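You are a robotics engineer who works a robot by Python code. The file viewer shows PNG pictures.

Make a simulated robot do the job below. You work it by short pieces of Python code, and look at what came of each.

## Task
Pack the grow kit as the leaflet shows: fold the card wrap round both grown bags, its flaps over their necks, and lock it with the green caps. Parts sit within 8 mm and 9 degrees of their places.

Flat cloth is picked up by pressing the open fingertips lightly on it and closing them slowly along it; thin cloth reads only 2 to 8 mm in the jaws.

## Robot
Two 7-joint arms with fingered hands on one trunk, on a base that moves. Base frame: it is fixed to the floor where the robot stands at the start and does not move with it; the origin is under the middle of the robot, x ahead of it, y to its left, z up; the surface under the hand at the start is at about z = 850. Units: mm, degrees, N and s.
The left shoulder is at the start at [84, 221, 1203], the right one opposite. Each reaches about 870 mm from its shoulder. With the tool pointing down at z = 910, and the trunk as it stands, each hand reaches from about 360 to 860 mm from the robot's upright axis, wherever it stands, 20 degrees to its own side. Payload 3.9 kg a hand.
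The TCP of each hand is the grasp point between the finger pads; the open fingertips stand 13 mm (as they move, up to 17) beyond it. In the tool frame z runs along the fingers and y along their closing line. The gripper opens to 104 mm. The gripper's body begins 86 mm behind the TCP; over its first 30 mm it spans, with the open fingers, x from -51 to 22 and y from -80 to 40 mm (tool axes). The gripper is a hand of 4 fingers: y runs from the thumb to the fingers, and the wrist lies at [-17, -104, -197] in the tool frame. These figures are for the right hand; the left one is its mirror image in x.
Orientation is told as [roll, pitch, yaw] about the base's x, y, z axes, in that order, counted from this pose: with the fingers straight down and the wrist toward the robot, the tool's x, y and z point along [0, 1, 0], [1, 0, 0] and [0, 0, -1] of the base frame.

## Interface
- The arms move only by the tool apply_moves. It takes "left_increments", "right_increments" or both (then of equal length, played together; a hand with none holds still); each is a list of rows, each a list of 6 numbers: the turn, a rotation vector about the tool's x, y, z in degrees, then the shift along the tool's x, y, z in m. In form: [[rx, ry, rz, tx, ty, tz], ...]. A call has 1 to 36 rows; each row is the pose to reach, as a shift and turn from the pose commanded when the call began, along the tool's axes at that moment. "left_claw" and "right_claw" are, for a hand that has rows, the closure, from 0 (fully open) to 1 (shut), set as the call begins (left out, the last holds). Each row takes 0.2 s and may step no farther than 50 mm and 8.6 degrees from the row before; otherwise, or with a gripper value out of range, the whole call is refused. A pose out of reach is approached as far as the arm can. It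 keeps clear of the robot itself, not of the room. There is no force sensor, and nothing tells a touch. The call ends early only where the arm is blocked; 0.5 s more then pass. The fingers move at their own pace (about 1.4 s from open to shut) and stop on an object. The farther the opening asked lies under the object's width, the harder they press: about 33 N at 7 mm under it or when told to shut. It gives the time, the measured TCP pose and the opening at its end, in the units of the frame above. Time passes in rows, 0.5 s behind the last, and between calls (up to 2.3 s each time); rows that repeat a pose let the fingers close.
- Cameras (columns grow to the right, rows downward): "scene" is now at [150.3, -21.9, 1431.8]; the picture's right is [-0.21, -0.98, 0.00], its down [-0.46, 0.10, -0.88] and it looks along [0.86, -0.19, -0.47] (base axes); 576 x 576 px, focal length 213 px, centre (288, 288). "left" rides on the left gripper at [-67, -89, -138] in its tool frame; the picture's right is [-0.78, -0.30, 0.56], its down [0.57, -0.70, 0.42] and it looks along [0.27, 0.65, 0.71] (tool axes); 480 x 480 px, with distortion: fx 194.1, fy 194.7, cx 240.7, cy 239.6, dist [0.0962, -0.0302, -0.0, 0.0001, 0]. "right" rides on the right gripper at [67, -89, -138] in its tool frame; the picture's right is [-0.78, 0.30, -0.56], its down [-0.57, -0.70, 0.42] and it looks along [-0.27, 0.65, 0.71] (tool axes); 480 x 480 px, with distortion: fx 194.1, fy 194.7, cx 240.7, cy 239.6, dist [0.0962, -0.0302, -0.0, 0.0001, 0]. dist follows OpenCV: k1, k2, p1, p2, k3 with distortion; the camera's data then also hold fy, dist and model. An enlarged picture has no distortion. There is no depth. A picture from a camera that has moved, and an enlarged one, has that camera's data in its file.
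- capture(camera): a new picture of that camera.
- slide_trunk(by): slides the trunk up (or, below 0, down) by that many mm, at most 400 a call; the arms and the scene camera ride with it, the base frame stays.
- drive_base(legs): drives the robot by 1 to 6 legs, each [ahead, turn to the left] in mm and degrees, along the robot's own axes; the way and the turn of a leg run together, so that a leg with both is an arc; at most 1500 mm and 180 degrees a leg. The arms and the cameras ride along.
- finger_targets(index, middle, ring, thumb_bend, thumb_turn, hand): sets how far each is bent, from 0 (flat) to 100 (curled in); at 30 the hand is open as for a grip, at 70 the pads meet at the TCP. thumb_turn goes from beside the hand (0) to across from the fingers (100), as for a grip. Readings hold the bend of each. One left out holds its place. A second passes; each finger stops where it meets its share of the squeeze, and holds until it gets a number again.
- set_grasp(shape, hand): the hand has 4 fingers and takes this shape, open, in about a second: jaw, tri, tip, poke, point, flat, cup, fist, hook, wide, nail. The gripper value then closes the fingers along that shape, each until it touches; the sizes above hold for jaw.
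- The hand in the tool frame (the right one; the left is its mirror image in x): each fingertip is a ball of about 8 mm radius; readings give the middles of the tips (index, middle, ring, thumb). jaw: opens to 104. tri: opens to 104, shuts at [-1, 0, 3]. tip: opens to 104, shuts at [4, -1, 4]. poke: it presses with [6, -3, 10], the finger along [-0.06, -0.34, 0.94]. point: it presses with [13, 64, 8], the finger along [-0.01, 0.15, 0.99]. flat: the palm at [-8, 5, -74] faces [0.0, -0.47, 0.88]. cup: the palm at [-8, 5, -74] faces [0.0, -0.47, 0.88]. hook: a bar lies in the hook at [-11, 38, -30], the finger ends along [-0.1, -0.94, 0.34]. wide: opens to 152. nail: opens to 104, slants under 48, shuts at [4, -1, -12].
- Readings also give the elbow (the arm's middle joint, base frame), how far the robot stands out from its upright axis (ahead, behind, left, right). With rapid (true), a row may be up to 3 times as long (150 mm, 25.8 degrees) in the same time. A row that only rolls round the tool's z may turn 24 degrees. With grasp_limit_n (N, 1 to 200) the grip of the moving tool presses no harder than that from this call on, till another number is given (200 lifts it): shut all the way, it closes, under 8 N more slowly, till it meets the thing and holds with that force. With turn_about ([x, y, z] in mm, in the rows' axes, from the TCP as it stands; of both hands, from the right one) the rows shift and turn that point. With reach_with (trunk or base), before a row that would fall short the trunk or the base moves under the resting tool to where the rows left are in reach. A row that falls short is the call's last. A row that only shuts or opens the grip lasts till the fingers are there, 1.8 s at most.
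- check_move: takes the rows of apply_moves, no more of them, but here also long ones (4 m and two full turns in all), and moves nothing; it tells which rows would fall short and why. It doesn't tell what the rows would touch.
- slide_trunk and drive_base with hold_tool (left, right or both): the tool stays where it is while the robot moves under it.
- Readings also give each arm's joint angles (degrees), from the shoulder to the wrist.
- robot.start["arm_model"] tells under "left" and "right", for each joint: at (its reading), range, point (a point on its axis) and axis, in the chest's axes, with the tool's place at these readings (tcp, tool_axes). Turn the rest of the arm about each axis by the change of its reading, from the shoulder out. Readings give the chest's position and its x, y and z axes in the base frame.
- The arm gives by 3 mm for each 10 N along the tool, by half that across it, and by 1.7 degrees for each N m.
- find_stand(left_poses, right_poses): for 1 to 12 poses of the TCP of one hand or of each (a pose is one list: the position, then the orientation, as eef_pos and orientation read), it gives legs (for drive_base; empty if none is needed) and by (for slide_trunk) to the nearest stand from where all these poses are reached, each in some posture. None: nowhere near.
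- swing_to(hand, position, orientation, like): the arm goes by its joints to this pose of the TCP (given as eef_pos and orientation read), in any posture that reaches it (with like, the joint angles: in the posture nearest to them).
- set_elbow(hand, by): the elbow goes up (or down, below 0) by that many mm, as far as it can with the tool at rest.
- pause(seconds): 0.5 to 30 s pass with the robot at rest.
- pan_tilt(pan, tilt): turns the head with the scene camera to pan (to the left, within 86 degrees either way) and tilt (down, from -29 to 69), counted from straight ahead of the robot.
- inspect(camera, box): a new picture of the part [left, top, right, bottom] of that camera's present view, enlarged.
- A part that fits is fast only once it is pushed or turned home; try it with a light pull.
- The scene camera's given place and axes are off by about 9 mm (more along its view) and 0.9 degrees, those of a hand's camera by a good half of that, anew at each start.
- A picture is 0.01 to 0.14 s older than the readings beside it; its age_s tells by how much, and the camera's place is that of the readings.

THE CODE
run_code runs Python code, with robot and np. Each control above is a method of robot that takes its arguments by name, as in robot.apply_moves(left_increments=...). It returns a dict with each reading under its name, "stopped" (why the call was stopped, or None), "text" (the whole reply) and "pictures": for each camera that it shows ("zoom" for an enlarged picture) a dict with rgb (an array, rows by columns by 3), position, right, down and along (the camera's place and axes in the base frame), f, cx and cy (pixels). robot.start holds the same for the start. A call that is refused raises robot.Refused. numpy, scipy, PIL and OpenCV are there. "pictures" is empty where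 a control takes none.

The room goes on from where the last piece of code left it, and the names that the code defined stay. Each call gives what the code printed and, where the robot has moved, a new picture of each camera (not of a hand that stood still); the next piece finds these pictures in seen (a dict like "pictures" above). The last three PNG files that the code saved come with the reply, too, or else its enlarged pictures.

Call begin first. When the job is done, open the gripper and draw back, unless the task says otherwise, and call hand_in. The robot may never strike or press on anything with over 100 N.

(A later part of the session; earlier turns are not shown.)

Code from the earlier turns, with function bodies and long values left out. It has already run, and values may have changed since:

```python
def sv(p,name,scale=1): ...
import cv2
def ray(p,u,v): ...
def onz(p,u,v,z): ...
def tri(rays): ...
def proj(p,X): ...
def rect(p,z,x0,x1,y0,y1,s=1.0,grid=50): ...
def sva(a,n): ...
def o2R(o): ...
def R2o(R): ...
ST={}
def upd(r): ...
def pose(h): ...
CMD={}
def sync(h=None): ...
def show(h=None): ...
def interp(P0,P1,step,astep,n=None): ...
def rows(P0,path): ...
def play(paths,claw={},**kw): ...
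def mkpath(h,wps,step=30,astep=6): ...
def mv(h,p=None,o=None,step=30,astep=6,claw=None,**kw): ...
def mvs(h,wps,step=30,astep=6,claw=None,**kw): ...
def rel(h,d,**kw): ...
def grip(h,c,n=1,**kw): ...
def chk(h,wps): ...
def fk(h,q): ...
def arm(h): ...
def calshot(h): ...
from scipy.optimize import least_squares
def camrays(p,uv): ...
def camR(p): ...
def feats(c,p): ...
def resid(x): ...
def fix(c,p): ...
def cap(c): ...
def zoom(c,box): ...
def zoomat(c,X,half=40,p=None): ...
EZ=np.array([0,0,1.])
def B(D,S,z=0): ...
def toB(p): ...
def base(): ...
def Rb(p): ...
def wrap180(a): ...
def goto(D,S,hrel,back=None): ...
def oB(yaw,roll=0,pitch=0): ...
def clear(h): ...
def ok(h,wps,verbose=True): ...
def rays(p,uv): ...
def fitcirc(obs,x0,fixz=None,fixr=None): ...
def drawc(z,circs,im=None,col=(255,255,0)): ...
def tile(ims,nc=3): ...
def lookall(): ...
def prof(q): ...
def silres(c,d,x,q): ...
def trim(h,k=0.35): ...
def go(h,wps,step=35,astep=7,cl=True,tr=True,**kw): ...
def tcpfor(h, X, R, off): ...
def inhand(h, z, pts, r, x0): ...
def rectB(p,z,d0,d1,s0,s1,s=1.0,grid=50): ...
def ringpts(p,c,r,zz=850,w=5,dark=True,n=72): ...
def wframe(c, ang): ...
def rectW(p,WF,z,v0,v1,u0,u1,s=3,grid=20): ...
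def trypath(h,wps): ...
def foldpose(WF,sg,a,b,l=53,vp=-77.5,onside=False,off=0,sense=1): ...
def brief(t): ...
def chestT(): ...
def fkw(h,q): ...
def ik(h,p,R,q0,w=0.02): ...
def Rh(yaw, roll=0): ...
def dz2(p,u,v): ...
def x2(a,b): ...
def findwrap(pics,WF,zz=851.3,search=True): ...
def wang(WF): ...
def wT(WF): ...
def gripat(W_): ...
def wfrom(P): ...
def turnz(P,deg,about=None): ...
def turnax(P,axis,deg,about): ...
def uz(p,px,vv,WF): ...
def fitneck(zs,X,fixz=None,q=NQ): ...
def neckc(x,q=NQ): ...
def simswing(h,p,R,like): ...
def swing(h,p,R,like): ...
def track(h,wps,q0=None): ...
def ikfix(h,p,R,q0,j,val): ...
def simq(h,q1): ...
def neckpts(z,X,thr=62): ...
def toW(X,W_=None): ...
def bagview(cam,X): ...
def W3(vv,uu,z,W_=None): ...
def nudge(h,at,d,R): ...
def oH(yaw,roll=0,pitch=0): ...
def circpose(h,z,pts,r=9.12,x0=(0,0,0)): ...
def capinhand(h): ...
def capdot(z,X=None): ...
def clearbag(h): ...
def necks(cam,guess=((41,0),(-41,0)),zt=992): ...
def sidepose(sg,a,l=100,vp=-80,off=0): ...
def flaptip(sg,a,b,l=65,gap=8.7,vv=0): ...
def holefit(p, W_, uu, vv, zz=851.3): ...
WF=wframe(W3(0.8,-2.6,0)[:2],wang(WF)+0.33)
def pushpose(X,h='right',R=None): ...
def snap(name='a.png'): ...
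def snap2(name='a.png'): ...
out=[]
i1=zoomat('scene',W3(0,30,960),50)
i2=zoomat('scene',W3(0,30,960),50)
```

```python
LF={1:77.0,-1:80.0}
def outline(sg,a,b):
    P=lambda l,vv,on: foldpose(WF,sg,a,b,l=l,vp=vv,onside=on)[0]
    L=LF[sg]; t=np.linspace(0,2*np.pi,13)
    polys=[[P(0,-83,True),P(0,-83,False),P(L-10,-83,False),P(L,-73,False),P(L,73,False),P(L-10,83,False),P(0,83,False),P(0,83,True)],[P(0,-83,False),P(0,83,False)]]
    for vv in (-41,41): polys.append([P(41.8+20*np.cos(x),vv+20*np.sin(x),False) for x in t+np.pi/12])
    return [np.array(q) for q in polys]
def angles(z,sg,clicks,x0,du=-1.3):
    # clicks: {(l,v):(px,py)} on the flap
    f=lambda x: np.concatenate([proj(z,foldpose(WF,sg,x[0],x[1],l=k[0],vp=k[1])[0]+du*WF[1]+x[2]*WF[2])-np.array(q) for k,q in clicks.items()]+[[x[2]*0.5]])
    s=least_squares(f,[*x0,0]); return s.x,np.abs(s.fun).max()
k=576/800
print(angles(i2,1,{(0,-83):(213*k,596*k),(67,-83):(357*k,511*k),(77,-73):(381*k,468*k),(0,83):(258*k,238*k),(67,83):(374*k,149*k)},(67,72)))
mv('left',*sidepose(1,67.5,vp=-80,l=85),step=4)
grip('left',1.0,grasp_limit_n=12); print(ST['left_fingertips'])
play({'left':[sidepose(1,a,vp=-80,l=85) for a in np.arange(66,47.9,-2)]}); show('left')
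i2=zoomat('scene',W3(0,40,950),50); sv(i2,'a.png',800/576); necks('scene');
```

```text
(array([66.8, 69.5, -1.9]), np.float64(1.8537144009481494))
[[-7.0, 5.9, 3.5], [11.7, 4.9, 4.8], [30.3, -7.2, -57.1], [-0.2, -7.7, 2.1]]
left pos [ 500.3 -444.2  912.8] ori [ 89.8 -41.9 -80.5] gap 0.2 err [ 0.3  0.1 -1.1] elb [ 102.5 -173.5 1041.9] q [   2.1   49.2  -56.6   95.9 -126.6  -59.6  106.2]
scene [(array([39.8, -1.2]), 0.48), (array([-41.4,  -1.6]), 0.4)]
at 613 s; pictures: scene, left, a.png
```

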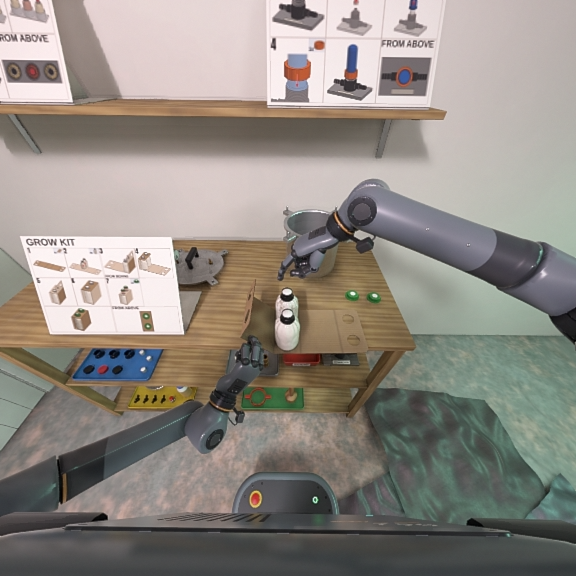

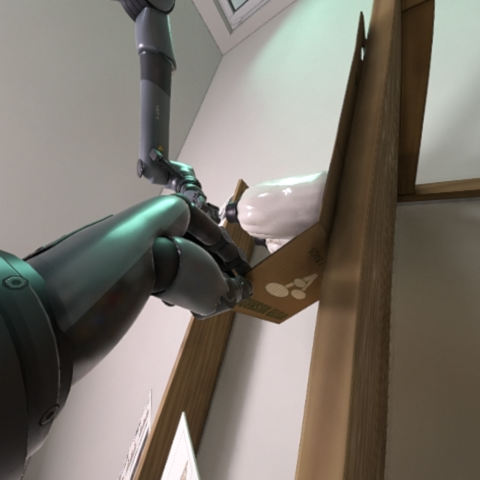

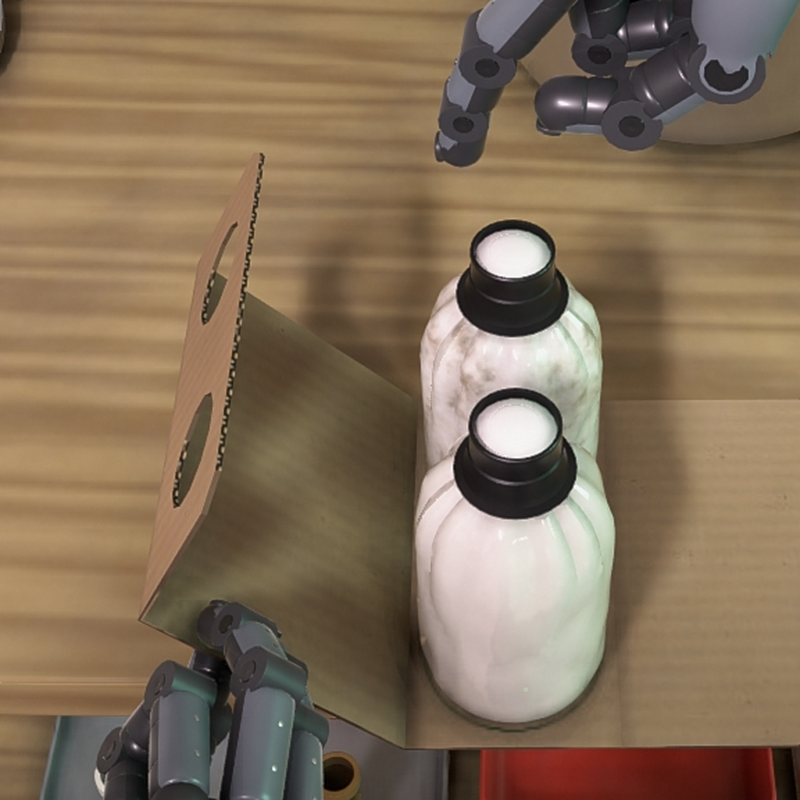

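```python
x,e=angles(i2,1,{(0,-83):(139*k,618*k),(67,-83):(205*k,513*k),(77,-73):(219*k,470*k),(77,73):(262*k,153*k)},(48,70)); print(x,e)
A=x[0]; Rp2=oB(80,0,12)
W=[pushpose(flaptip(1,A,70,l=110,gap=25),R=Rp2),pushpose(flaptip(1,A,70,l=66,gap=20),R=Rp2)]
print(trypath('right',W+[pushpose(flaptip(1,A,b,l=66),R=Rp2) for b in (70,90,118)]))
go('right',W,step=15,cl=False); i0=zoomat('scene',W3(0,40,950),50)
play({'right':mkpath('right',[pushpose(flaptip(1,A,69,l=66),R=Rp2)],4)+[pushpose(flaptip(1,A,b,l=66),R=Rp2) for b in np.arange(70,100.1,2.5)]}); show(); print(ST['right_fingertips'][0])
i1=zoomat('scene',W3(0,40,950),50); i3=zoomat('left',W3(-60,90,950),110)
sva(tile([cv2.resize(i['rgb'],(640,640)) for i in (i0,i1,i3)]),'a.png')
```

```text
[46.7 69.3 -1.8] 1.2491886497719804
every row is in reach
left pos [ 500.6 -444.1  912.9] ori [ 89.8 -41.9 -80.5] gap 1.3 err [ 0.6  0.2 -1. ] elb [  97.4 -172.9 1041.9] q [   2.    49.3  -56.5   96.2 -126.5  -59.3  106. ]
right pos [ 594.5 -514.8  997. ] ori [ 0.2 11.9 88.9] gap 95.7 err [-0.7  0.6  0.3] elb [ 459.  -896.2 1217.8] q [ 70.9  43.3 -67.3 102.1  85.8 -65.8 -10.4]
[13.6, 61.9, -0.5]
at 619 s; pictures: scene, right, a.png
```

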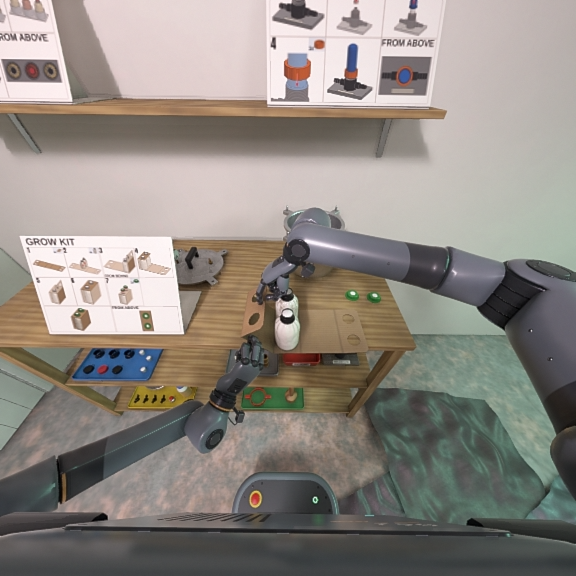

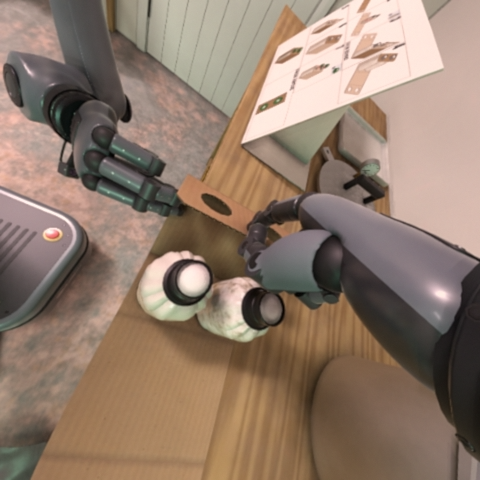

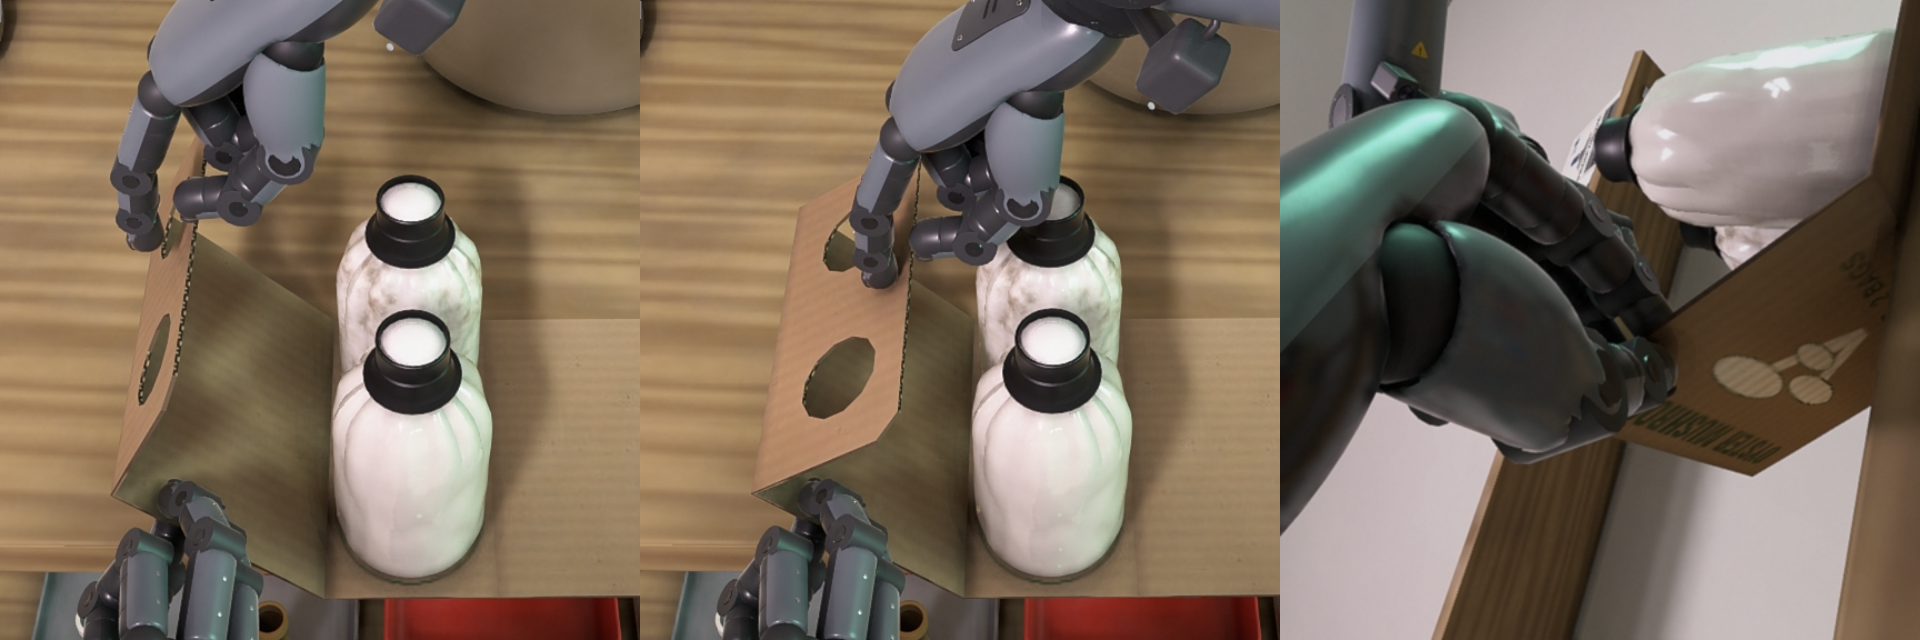

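```python
def Rpush(b): t=np.clip((b-100)/10,0,1); return oB(80+6*t,0,12+13*t)
path=[pushpose(flaptip(1,A,b,l=66),R=Rpush(b)) for b in np.arange(101,113.1,1)]
print(trypath('right',path[::4]+[path[-1]]))
play({'right':path}); show(); i0=zoomat('scene',W3(0,40,950),50)
play({'right':[pushpose(flaptip(1,A,b,l=66),R=Rpush(b)) for b in np.arange(110,71.9,-2)]})
i1=zoomat('scene',W3(0,40,950),50)
sva(tile([cv2.resize(i['rgb'],(800,800)) for i in (i0,i1)],2),'a.png')
```

```text
every row is in reach
left pos [ 500.6 -443.9  912.6] ori [ 89.8 -41.9 -80.4] gap 1.4 err [ 0.6  0.4 -1.3] elb [  97.4 -172.9 1041.9] q [   2.    49.3  -56.5   96.2 -126.5  -59.4  106.1]
right pos [ 602.7 -517.5  997.1] ori [-0.1 24.8 94.9] gap 0.0 err [ 0.1  0.2 -0.7] elb [ 473.  -849.8 1235.7] q [ 77.5  35.7 -71.3  93.2  87.2 -76.7 -15.2]
at 627 s; pictures: scene, right, a.png
```

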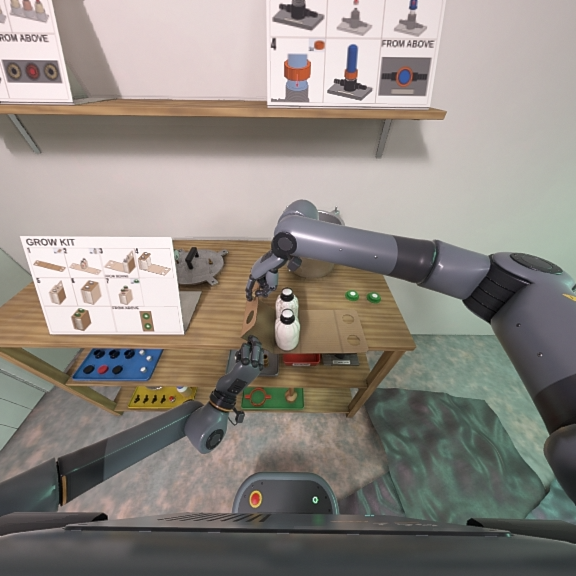

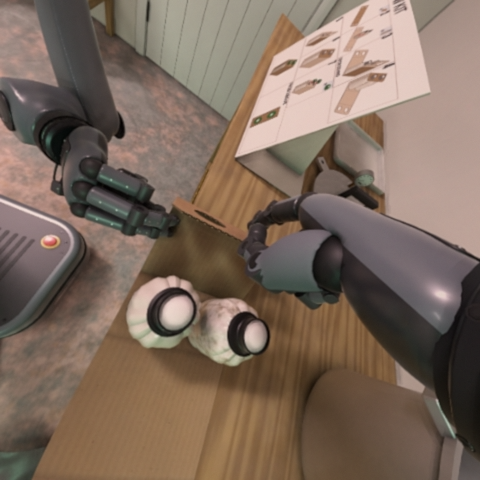

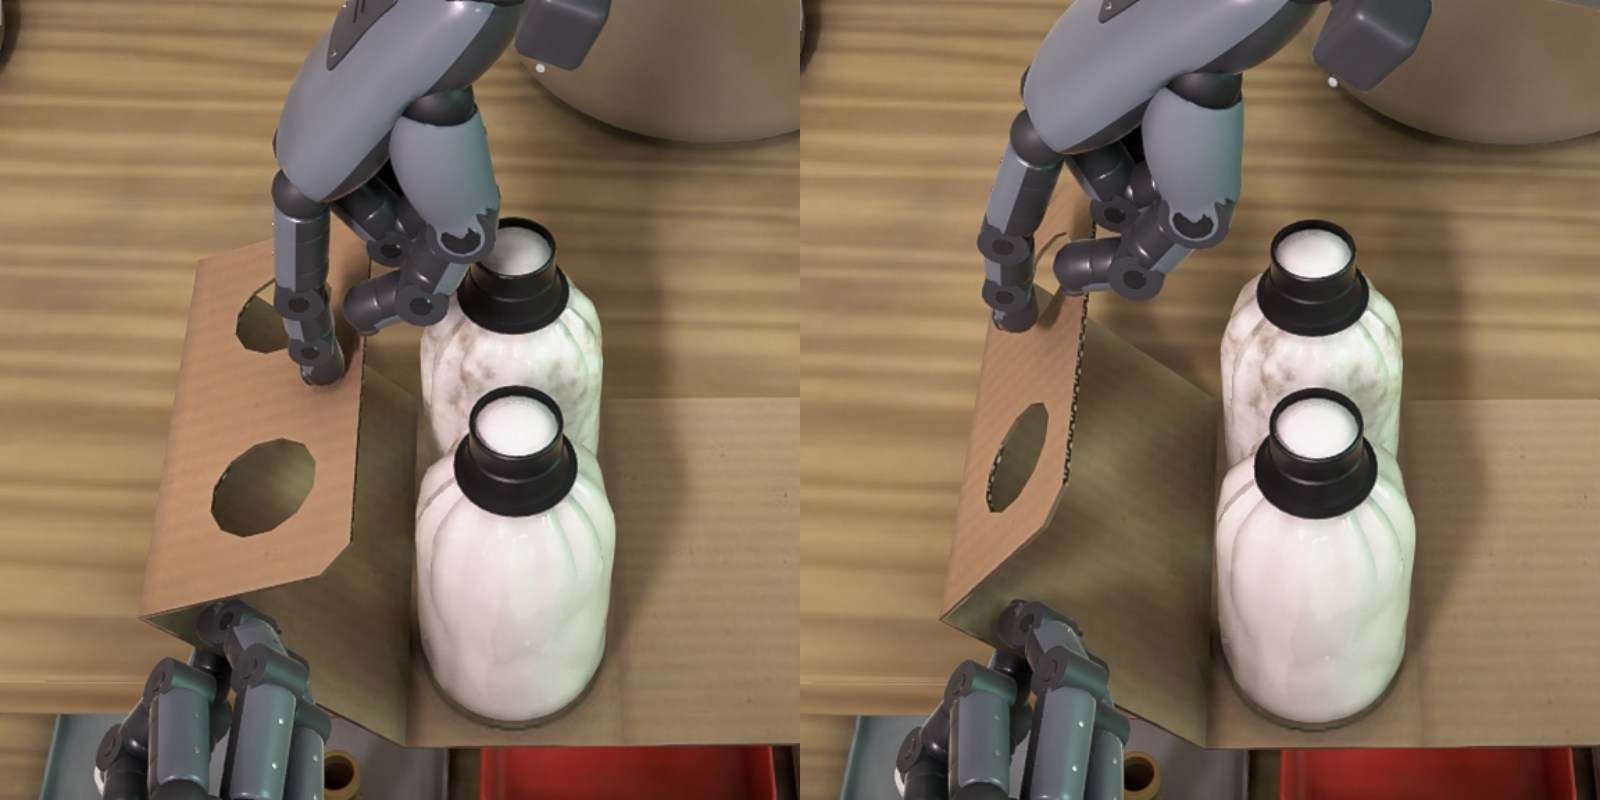

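```python
print(angles(i0,1,{(0,-83):(139*k,615*k),(67,-83):(320*k,575*k),(77,-73):(351*k,542*k),(0,83):(198*k,261*k)},(47,113)))
print(angles(i1,1,{(0,-83):(139*k,618*k),(67,-83):(244*k,528*k),(77,-73):(264*k,487*k)},(47,85)))
```

```text
(array([ 46.9, 112.2,  -1.7]), np.float64(1.7358775247746507))
(array([46.7, 81.2, -2.1]), np.float64(1.0515898299749293))
at 627 s; pictures: none, as the robot has not moved
```

```python
def Rpush(b): t=np.clip((b-95)/15,0,1.5); return oB(80+6*min(t,1),0,12+13*t)
path=[pushpose(flaptip(1,A,b,l=66),R=Rpush(b)) for b in list(np.arange(75,100,3))+list(np.arange(100,121.6,1.5))]
print(trypath('right',path[::5]+[path[-1]]))
play({'right':path}); show(); i0=zoomat('scene',W3(0,40,950),50)
play({'right':[pushpose(flaptip(1,A,b,l=66),R=Rpush(b)) for b in np.arange(119,77.9,-2)]})
go('right',[(CMD['right'][0]+EZ*75,None)],step=15,cl=False)
i1=zoomat('scene',W3(0,40,950),50)
sva(tile([cv2.resize(i['rgb'],(800,800)) for i in (i0,i1)],2),'a.png')
```

```text
every row is in reach
left pos [ 500.4 -444.   912.7] ori [ 89.8 -41.9 -80.5] gap 0.8 err [ 0.4  0.3 -1.2] elb [  97.2 -172.  1042.1] q [   1.2   49.   -55.4   96.3 -127.4  -58.8  106.5]
right pos [ 602.9 -517.2  996.1] ori [ 0.  31.4 94.7] gap 95.6 err [-0.   0.9  0.5] elb [ 474.7 -822.9 1244.2] q [ 80.9  31.8 -74.5  89.2  87.3 -81.  -13.9]
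at 638 s; pictures: scene, right, a.png
```

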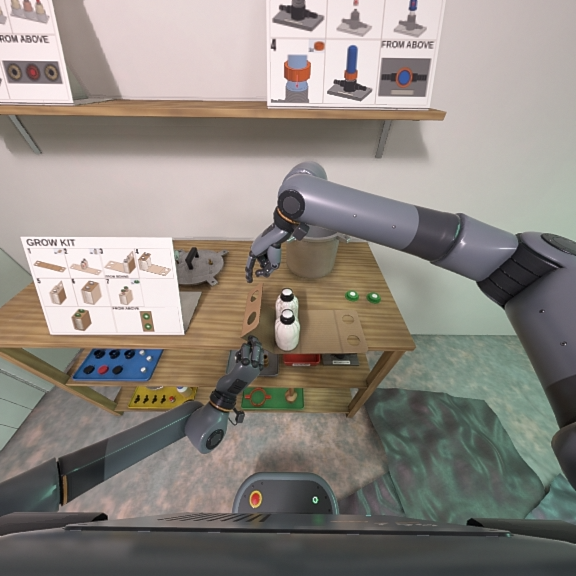

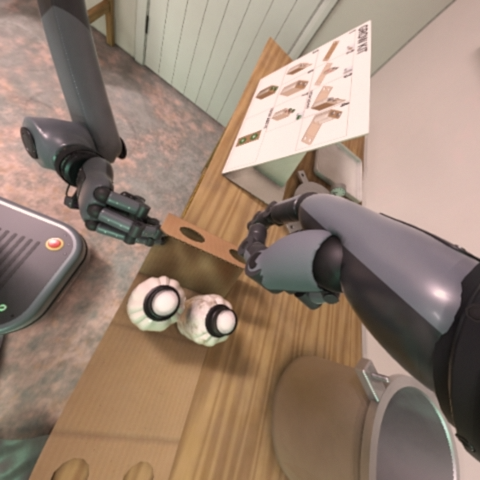

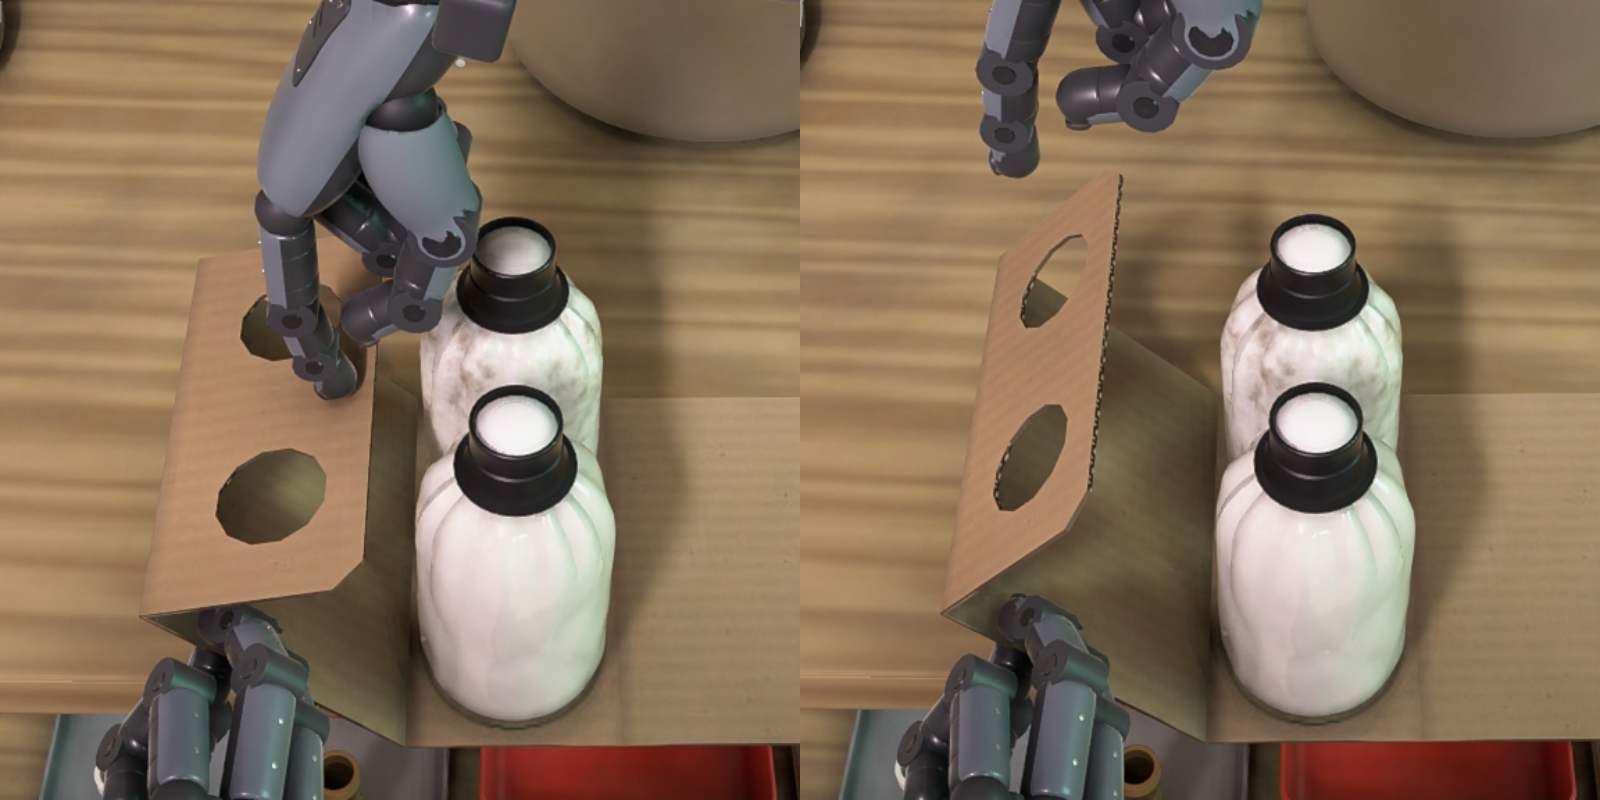

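```python
print(angles(i0,1,{(0,-83):(139*k,616*k),(67,-83):(331*k,591*k),(77,-73):(363*k,561*k),(0,83):(199*k,260*k)},(47,120)))
print(angles(i1,1,{(0,-83):(140*k,613*k),(67,-83):(265*k,533*k),(77,-73):(289*k,490*k),(0,83):(199*k,258*k),(77,73):(321*k,176*k)},(47,85)))
go('right',[(B(70,-760,1060),oB(70))],cl=False)
play({'left':[sidepose(1,a,vp=-80,l=85) for a in np.arange(50,66.1,2)]}); show('left')
i1=zoomat('scene',W3(0,30,960),45); i3=zoomat('left',W3(-41,20,990),70); i4=zoomat('right',W3(0,20,990),80)
sva(tile([cv2.resize(i['rgb'],(640,640)) for i in (i1,i3,i4)]),'a.png'); necks('scene');
```

```text
(array([ 47.1, 120.1,  -2.2]), np.float64(1.1200950450373433))
(array([46.7, 87.8, -2.3]), np.float64(1.454639140929487))
left pos [ 504.4 -464.7  928.2] ori [ 90.  -24.3 -80.6] gap 1.8 err [ 0.8  1.6 -0.2] elb [  91.4 -164.4 1053.9] q [   0.4   51.7  -53.4  104.9 -124.6  -43.8   88.2]
scene [(array([38.8, -0.6]), 16.1), (array([-41.2,  -0.9]), 19.18)]
at 642 s; pictures: scene, right, left, a.png
```

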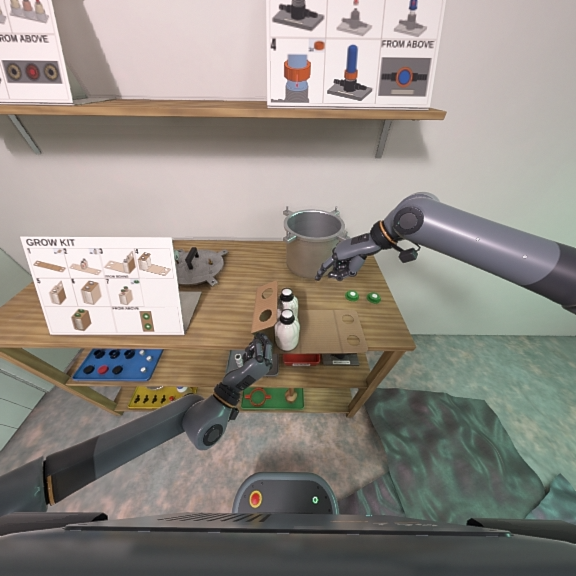

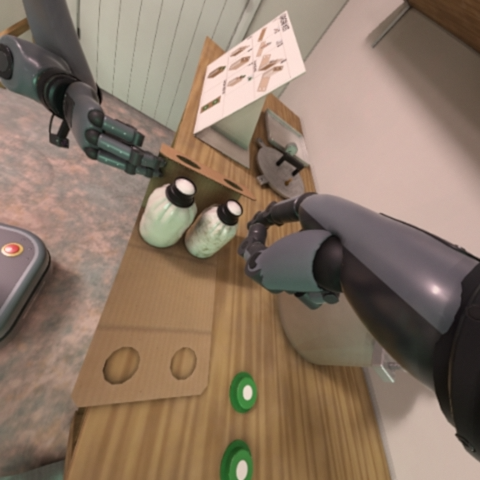

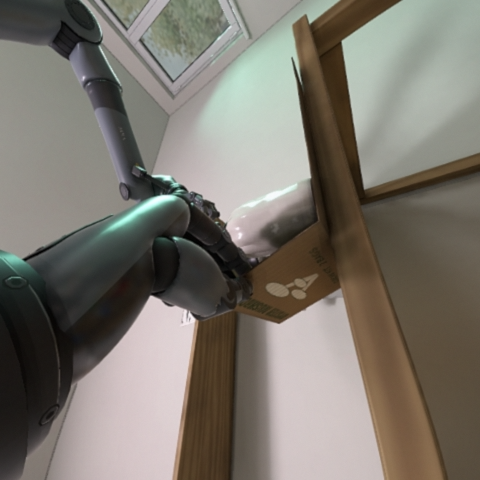

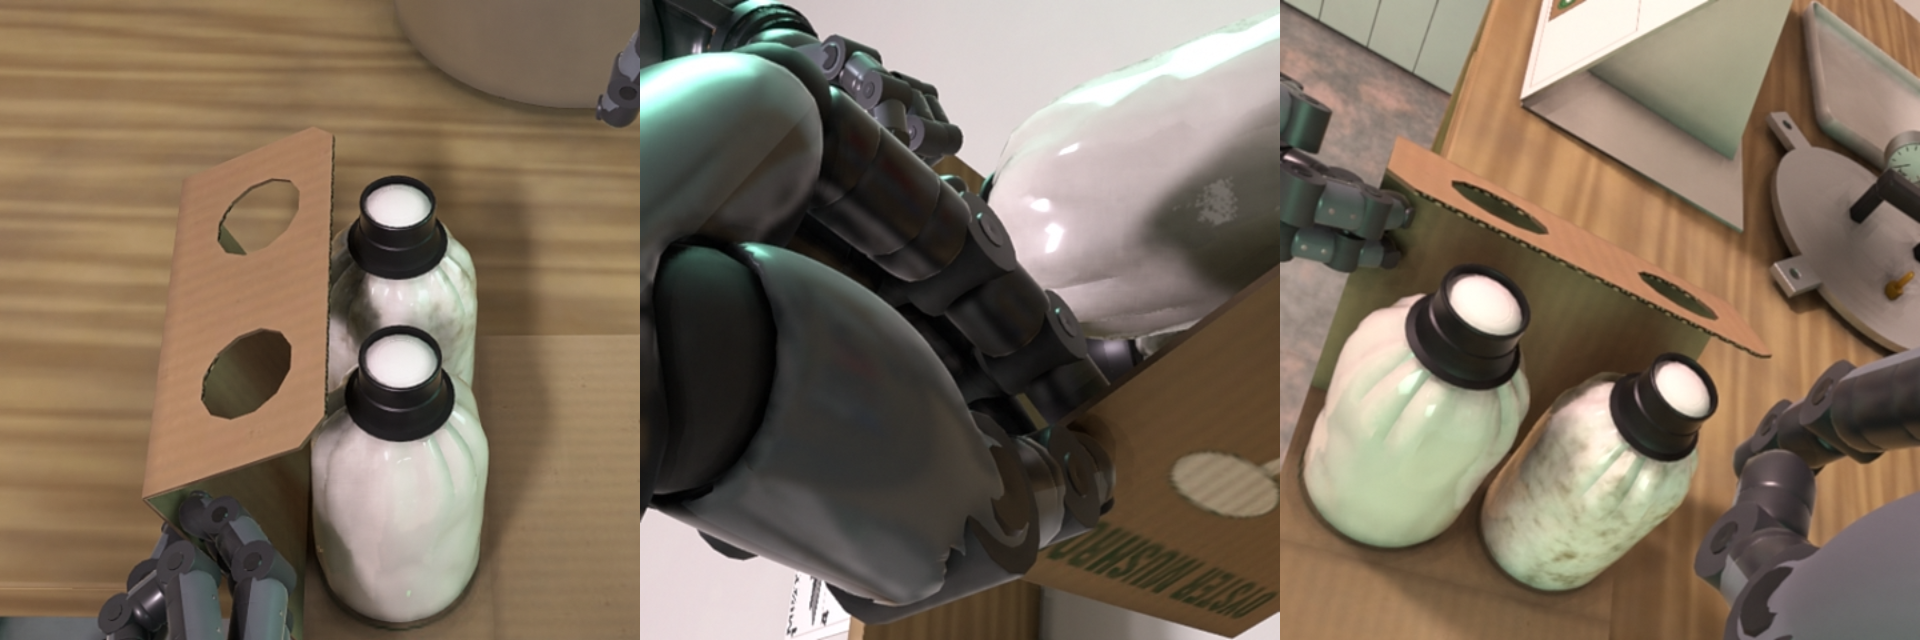

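```python
grip('left',0.86); mv('left',*sidepose(1,66.5,vp=-80.5,l=98),step=4); trim('left')
grip('left',1.0,grasp_limit_n=10); print(ST['left_fingertips'])
out=[]
for a0,a1 in ((67.5,73),(74,81)):
    play({'left':[sidepose(1,a,vp=-80.5,l=98) for a in np.arange(a0,a1+.1,1)]}); show('left')
    out+= [zoomat('scene',W3(0,15,970),34),zoomat('right',W3(0,10,990),65)]
sva(tile([cv2.resize(i['rgb'],(640,640)) for i in out],2),'a.png')
```

```text
[[-7.6, 6.5, 2.8], [10.5, 5.4, 4.4], [30.2, -7.0, -56.9], [-0.3, -8.5, 2.7]]
left pos [ 504.1 -471.8  943.1] ori [ 89.8 -17.7 -80.4] gap 0.2 err [ 0.1 -0.4 -1.1] elb [  85.3 -161.3 1060.1] q [  -1.1   53.1  -50.9  110.  -121.1  -36.7   79.4]
left pos [ 507.3 -483.7  947.5] ori [ 89.9  -9.1 -80.4] gap 0.2 err [1.1 1.7 0. ] elb [  76.9 -168.8 1052.1] q [  -3.2   50.6  -48.3  112.7 -117.5  -28.    66.7]
at 649 s; pictures: scene, left, a.png
```

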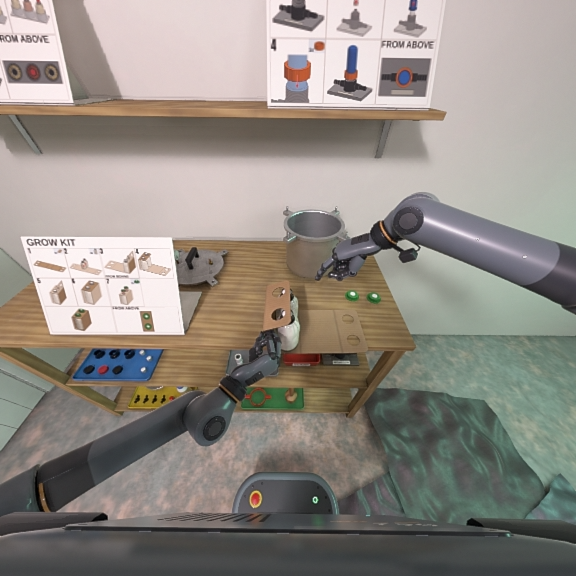

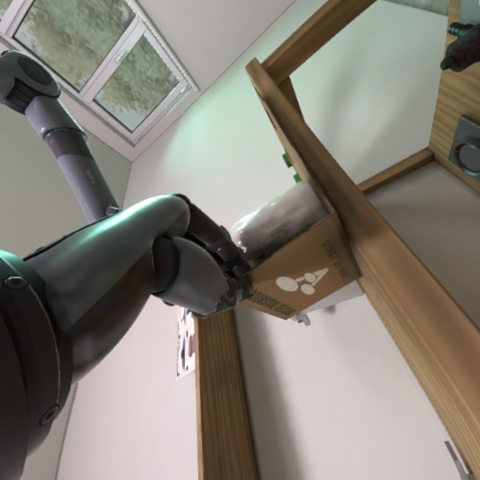

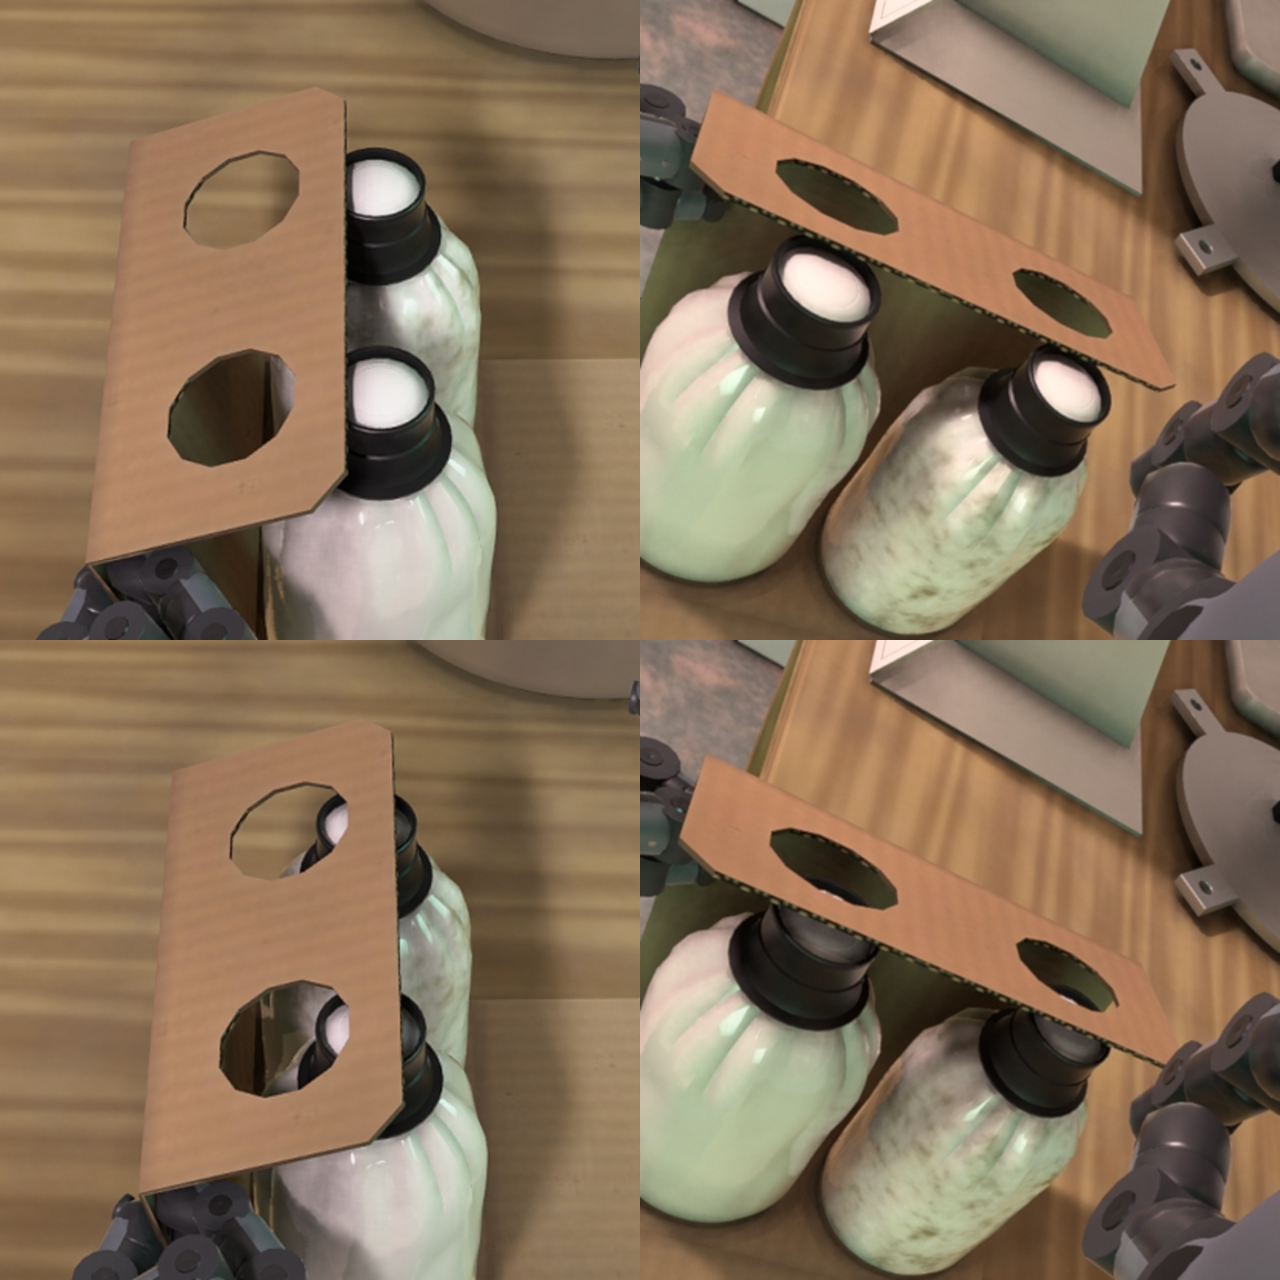

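```python
out=[]
for a0,a1 in ((82,87),(88,91.5)):
    play({'left':[sidepose(1,a,vp=-80.5,l=98) for a in np.arange(a0,a1+.1,0.7)]}); show('left')
    out+= [zoomat('scene',W3(0,5,975),30),zoomat('right',W3(0,0,985),65)]
sva(tile([cv2.resize(i['rgb'],(640,640)) for i in out],2),'a.png')
```

```text
left pos [ 508.4 -494.3  948.1] ori [ 90.2  -3.3 -80.3] gap 0.2 err [ 0.5  1.  -0.5] elb [  64.9 -186.3 1035.9] q [  -6.2   47.   -45.   114.  -116.4  -21.3   57.6]
left pos [ 510.1 -502.5  948.8] ori [ 90.    1.3 -80.4] gap 0.2 err [1.  0.5 0.1] elb [  53.1 -203.8 1027.1] q [  -9.4   42.8  -42.   114.9 -114.2  -15.    48.1]
at 653 s; pictures: scene, left, a.png
```

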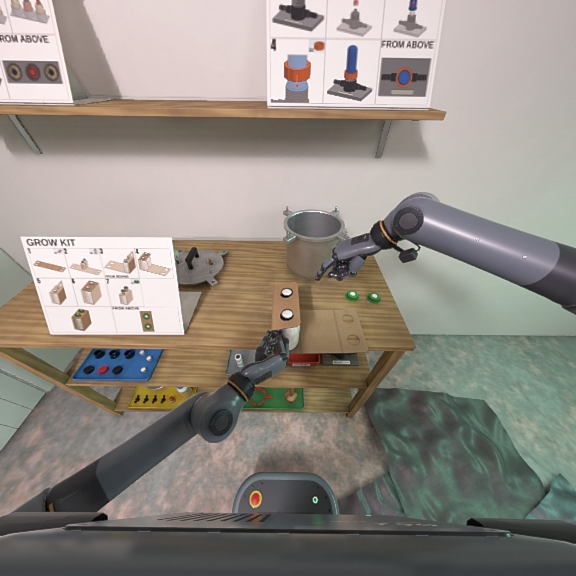

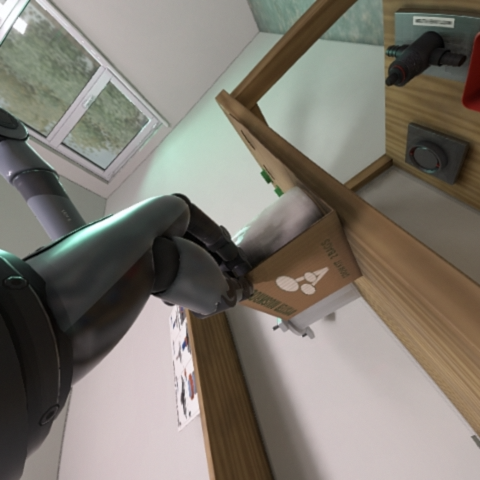

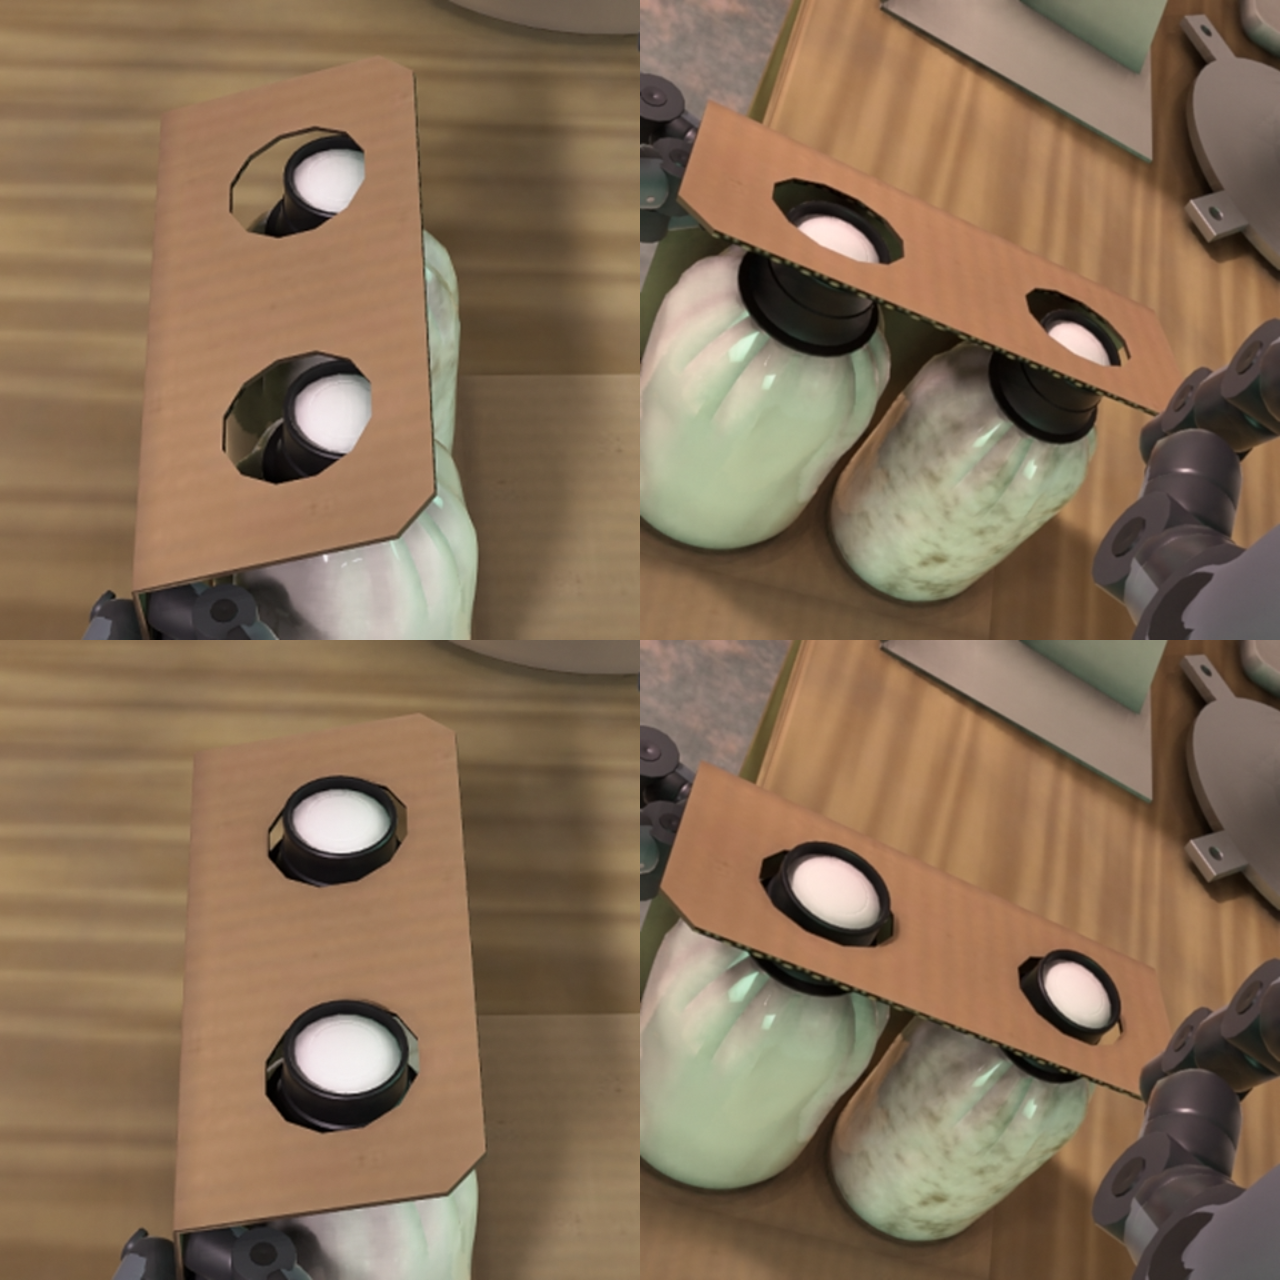

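```python
Rp3=oB(80,0,5)
go('right',[pushpose(flaptip(1,90,90,l=66,gap=55),R=Rp3),pushpose(flaptip(1,90,90,l=66,gap=25),R=Rp3)],step=15,cl=False)
mv('right',*pushpose(flaptip(1,90,92,l=66),R=Rp3),step=2); show('right')
o1=zoomat('scene',W3(0,5,975),30)
play({'left':[sidepose(1,a,vp=-80.5,l=98) for a in (91,90.5,90,89.5,89)]})
grip('left',0.92); print(ST['left_fingertips'])
o2=zoomat('scene',W3(0,5,975),30)
play({'left':[sidepose(1,a,vp=-80.5,l=98) for a in (88.5,88,87.5,87)]}); grip('left',0.86); print(ST['left_fingertips'])
o3=zoomat('scene',W3(0,5,975),30)
sva(tile([cv2.resize(i['rgb'],(640,640)) for i in (o1,o2,o3)]),'a.png')
```

```text
right pos [ 612.  -615.8  984.1] ori [ 0.2  4.8 88.9] gap 95.7 err [ 0.5 -0.  -1.6] elb [ 415.1 -983.1 1205.8] q [ 58.6  59.9 -58.9 109.1  93.3 -60.6 -25.3]
[[-7.9, 12.6, 4.3], [11.4, 11.5, 3.8], [30.3, -7.6, -54.8], [0.6, -12.3, 4.5]]
[[-7.4, 15.4, 4.8], [10.5, 15.4, 3.9], [29.6, -6.7, -53.4], [0.2, -15.5, 3.1]]
at 663 s; pictures: scene, right, left, a.png
```

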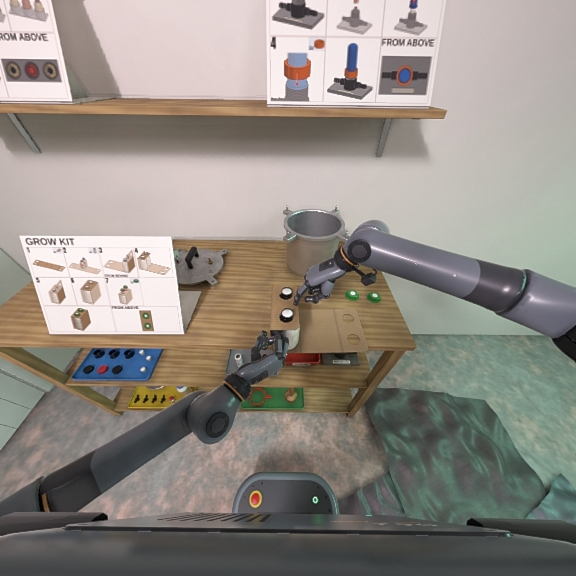

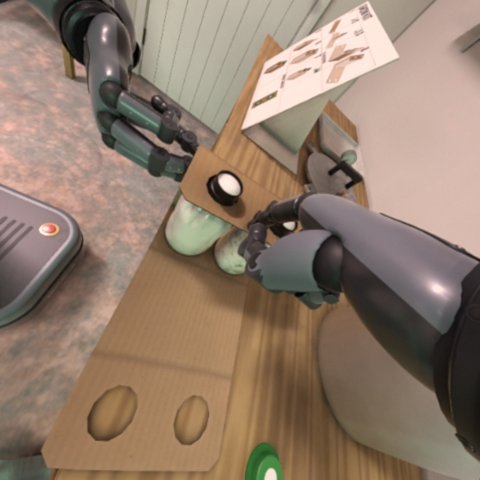

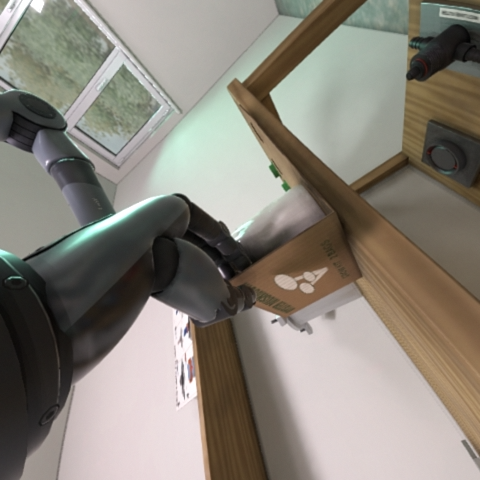

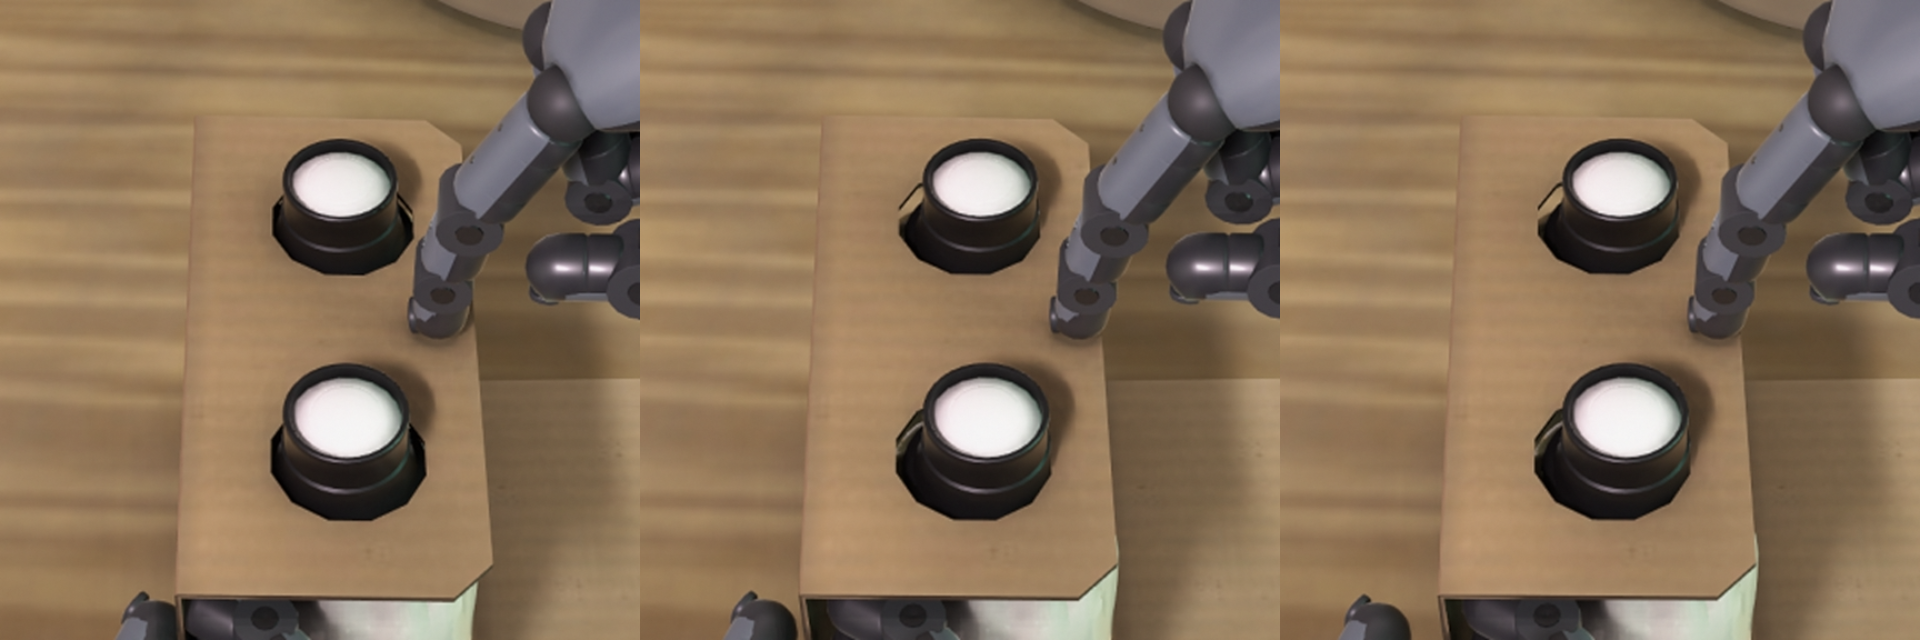

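```python
print(WF)
show()
```

```text
(array([ 594.9, -528.4,    0. ]), array([-0.2,  1. ,  0. ]), array([1. , 0.2, 0. ]))
left pos [ 508.4 -495.8  948.2] ori [ 89.9  -2.9 -80.7] gap 13.1 err [ 0.5 -0.4 -0.4] elb [  64.7 -182.7 1037.3] q [  -6.6   46.9  -44.6  114.7 -115.2  -20.2   56.1]
right pos [ 612.  -616.   984.5] ori [ 0.1  4.8 88.9] gap 0.0 err [ 0.5 -0.2 -1.2] elb [ 415.1 -983.1 1205.8] q [ 58.6  59.9 -58.9 109.1  93.3 -60.6 -25.3]
at 663 s; pictures: none, as the robot has not moved
```

```python
ims=snap('a.png'); p=cap('scene'); sva(cv2.resize(p['rgb'],(1000,1000),interpolation=cv2.INTER_CUBIC),'b.png')
```

```text
at 663 s; pictures: a.png, b.png
```

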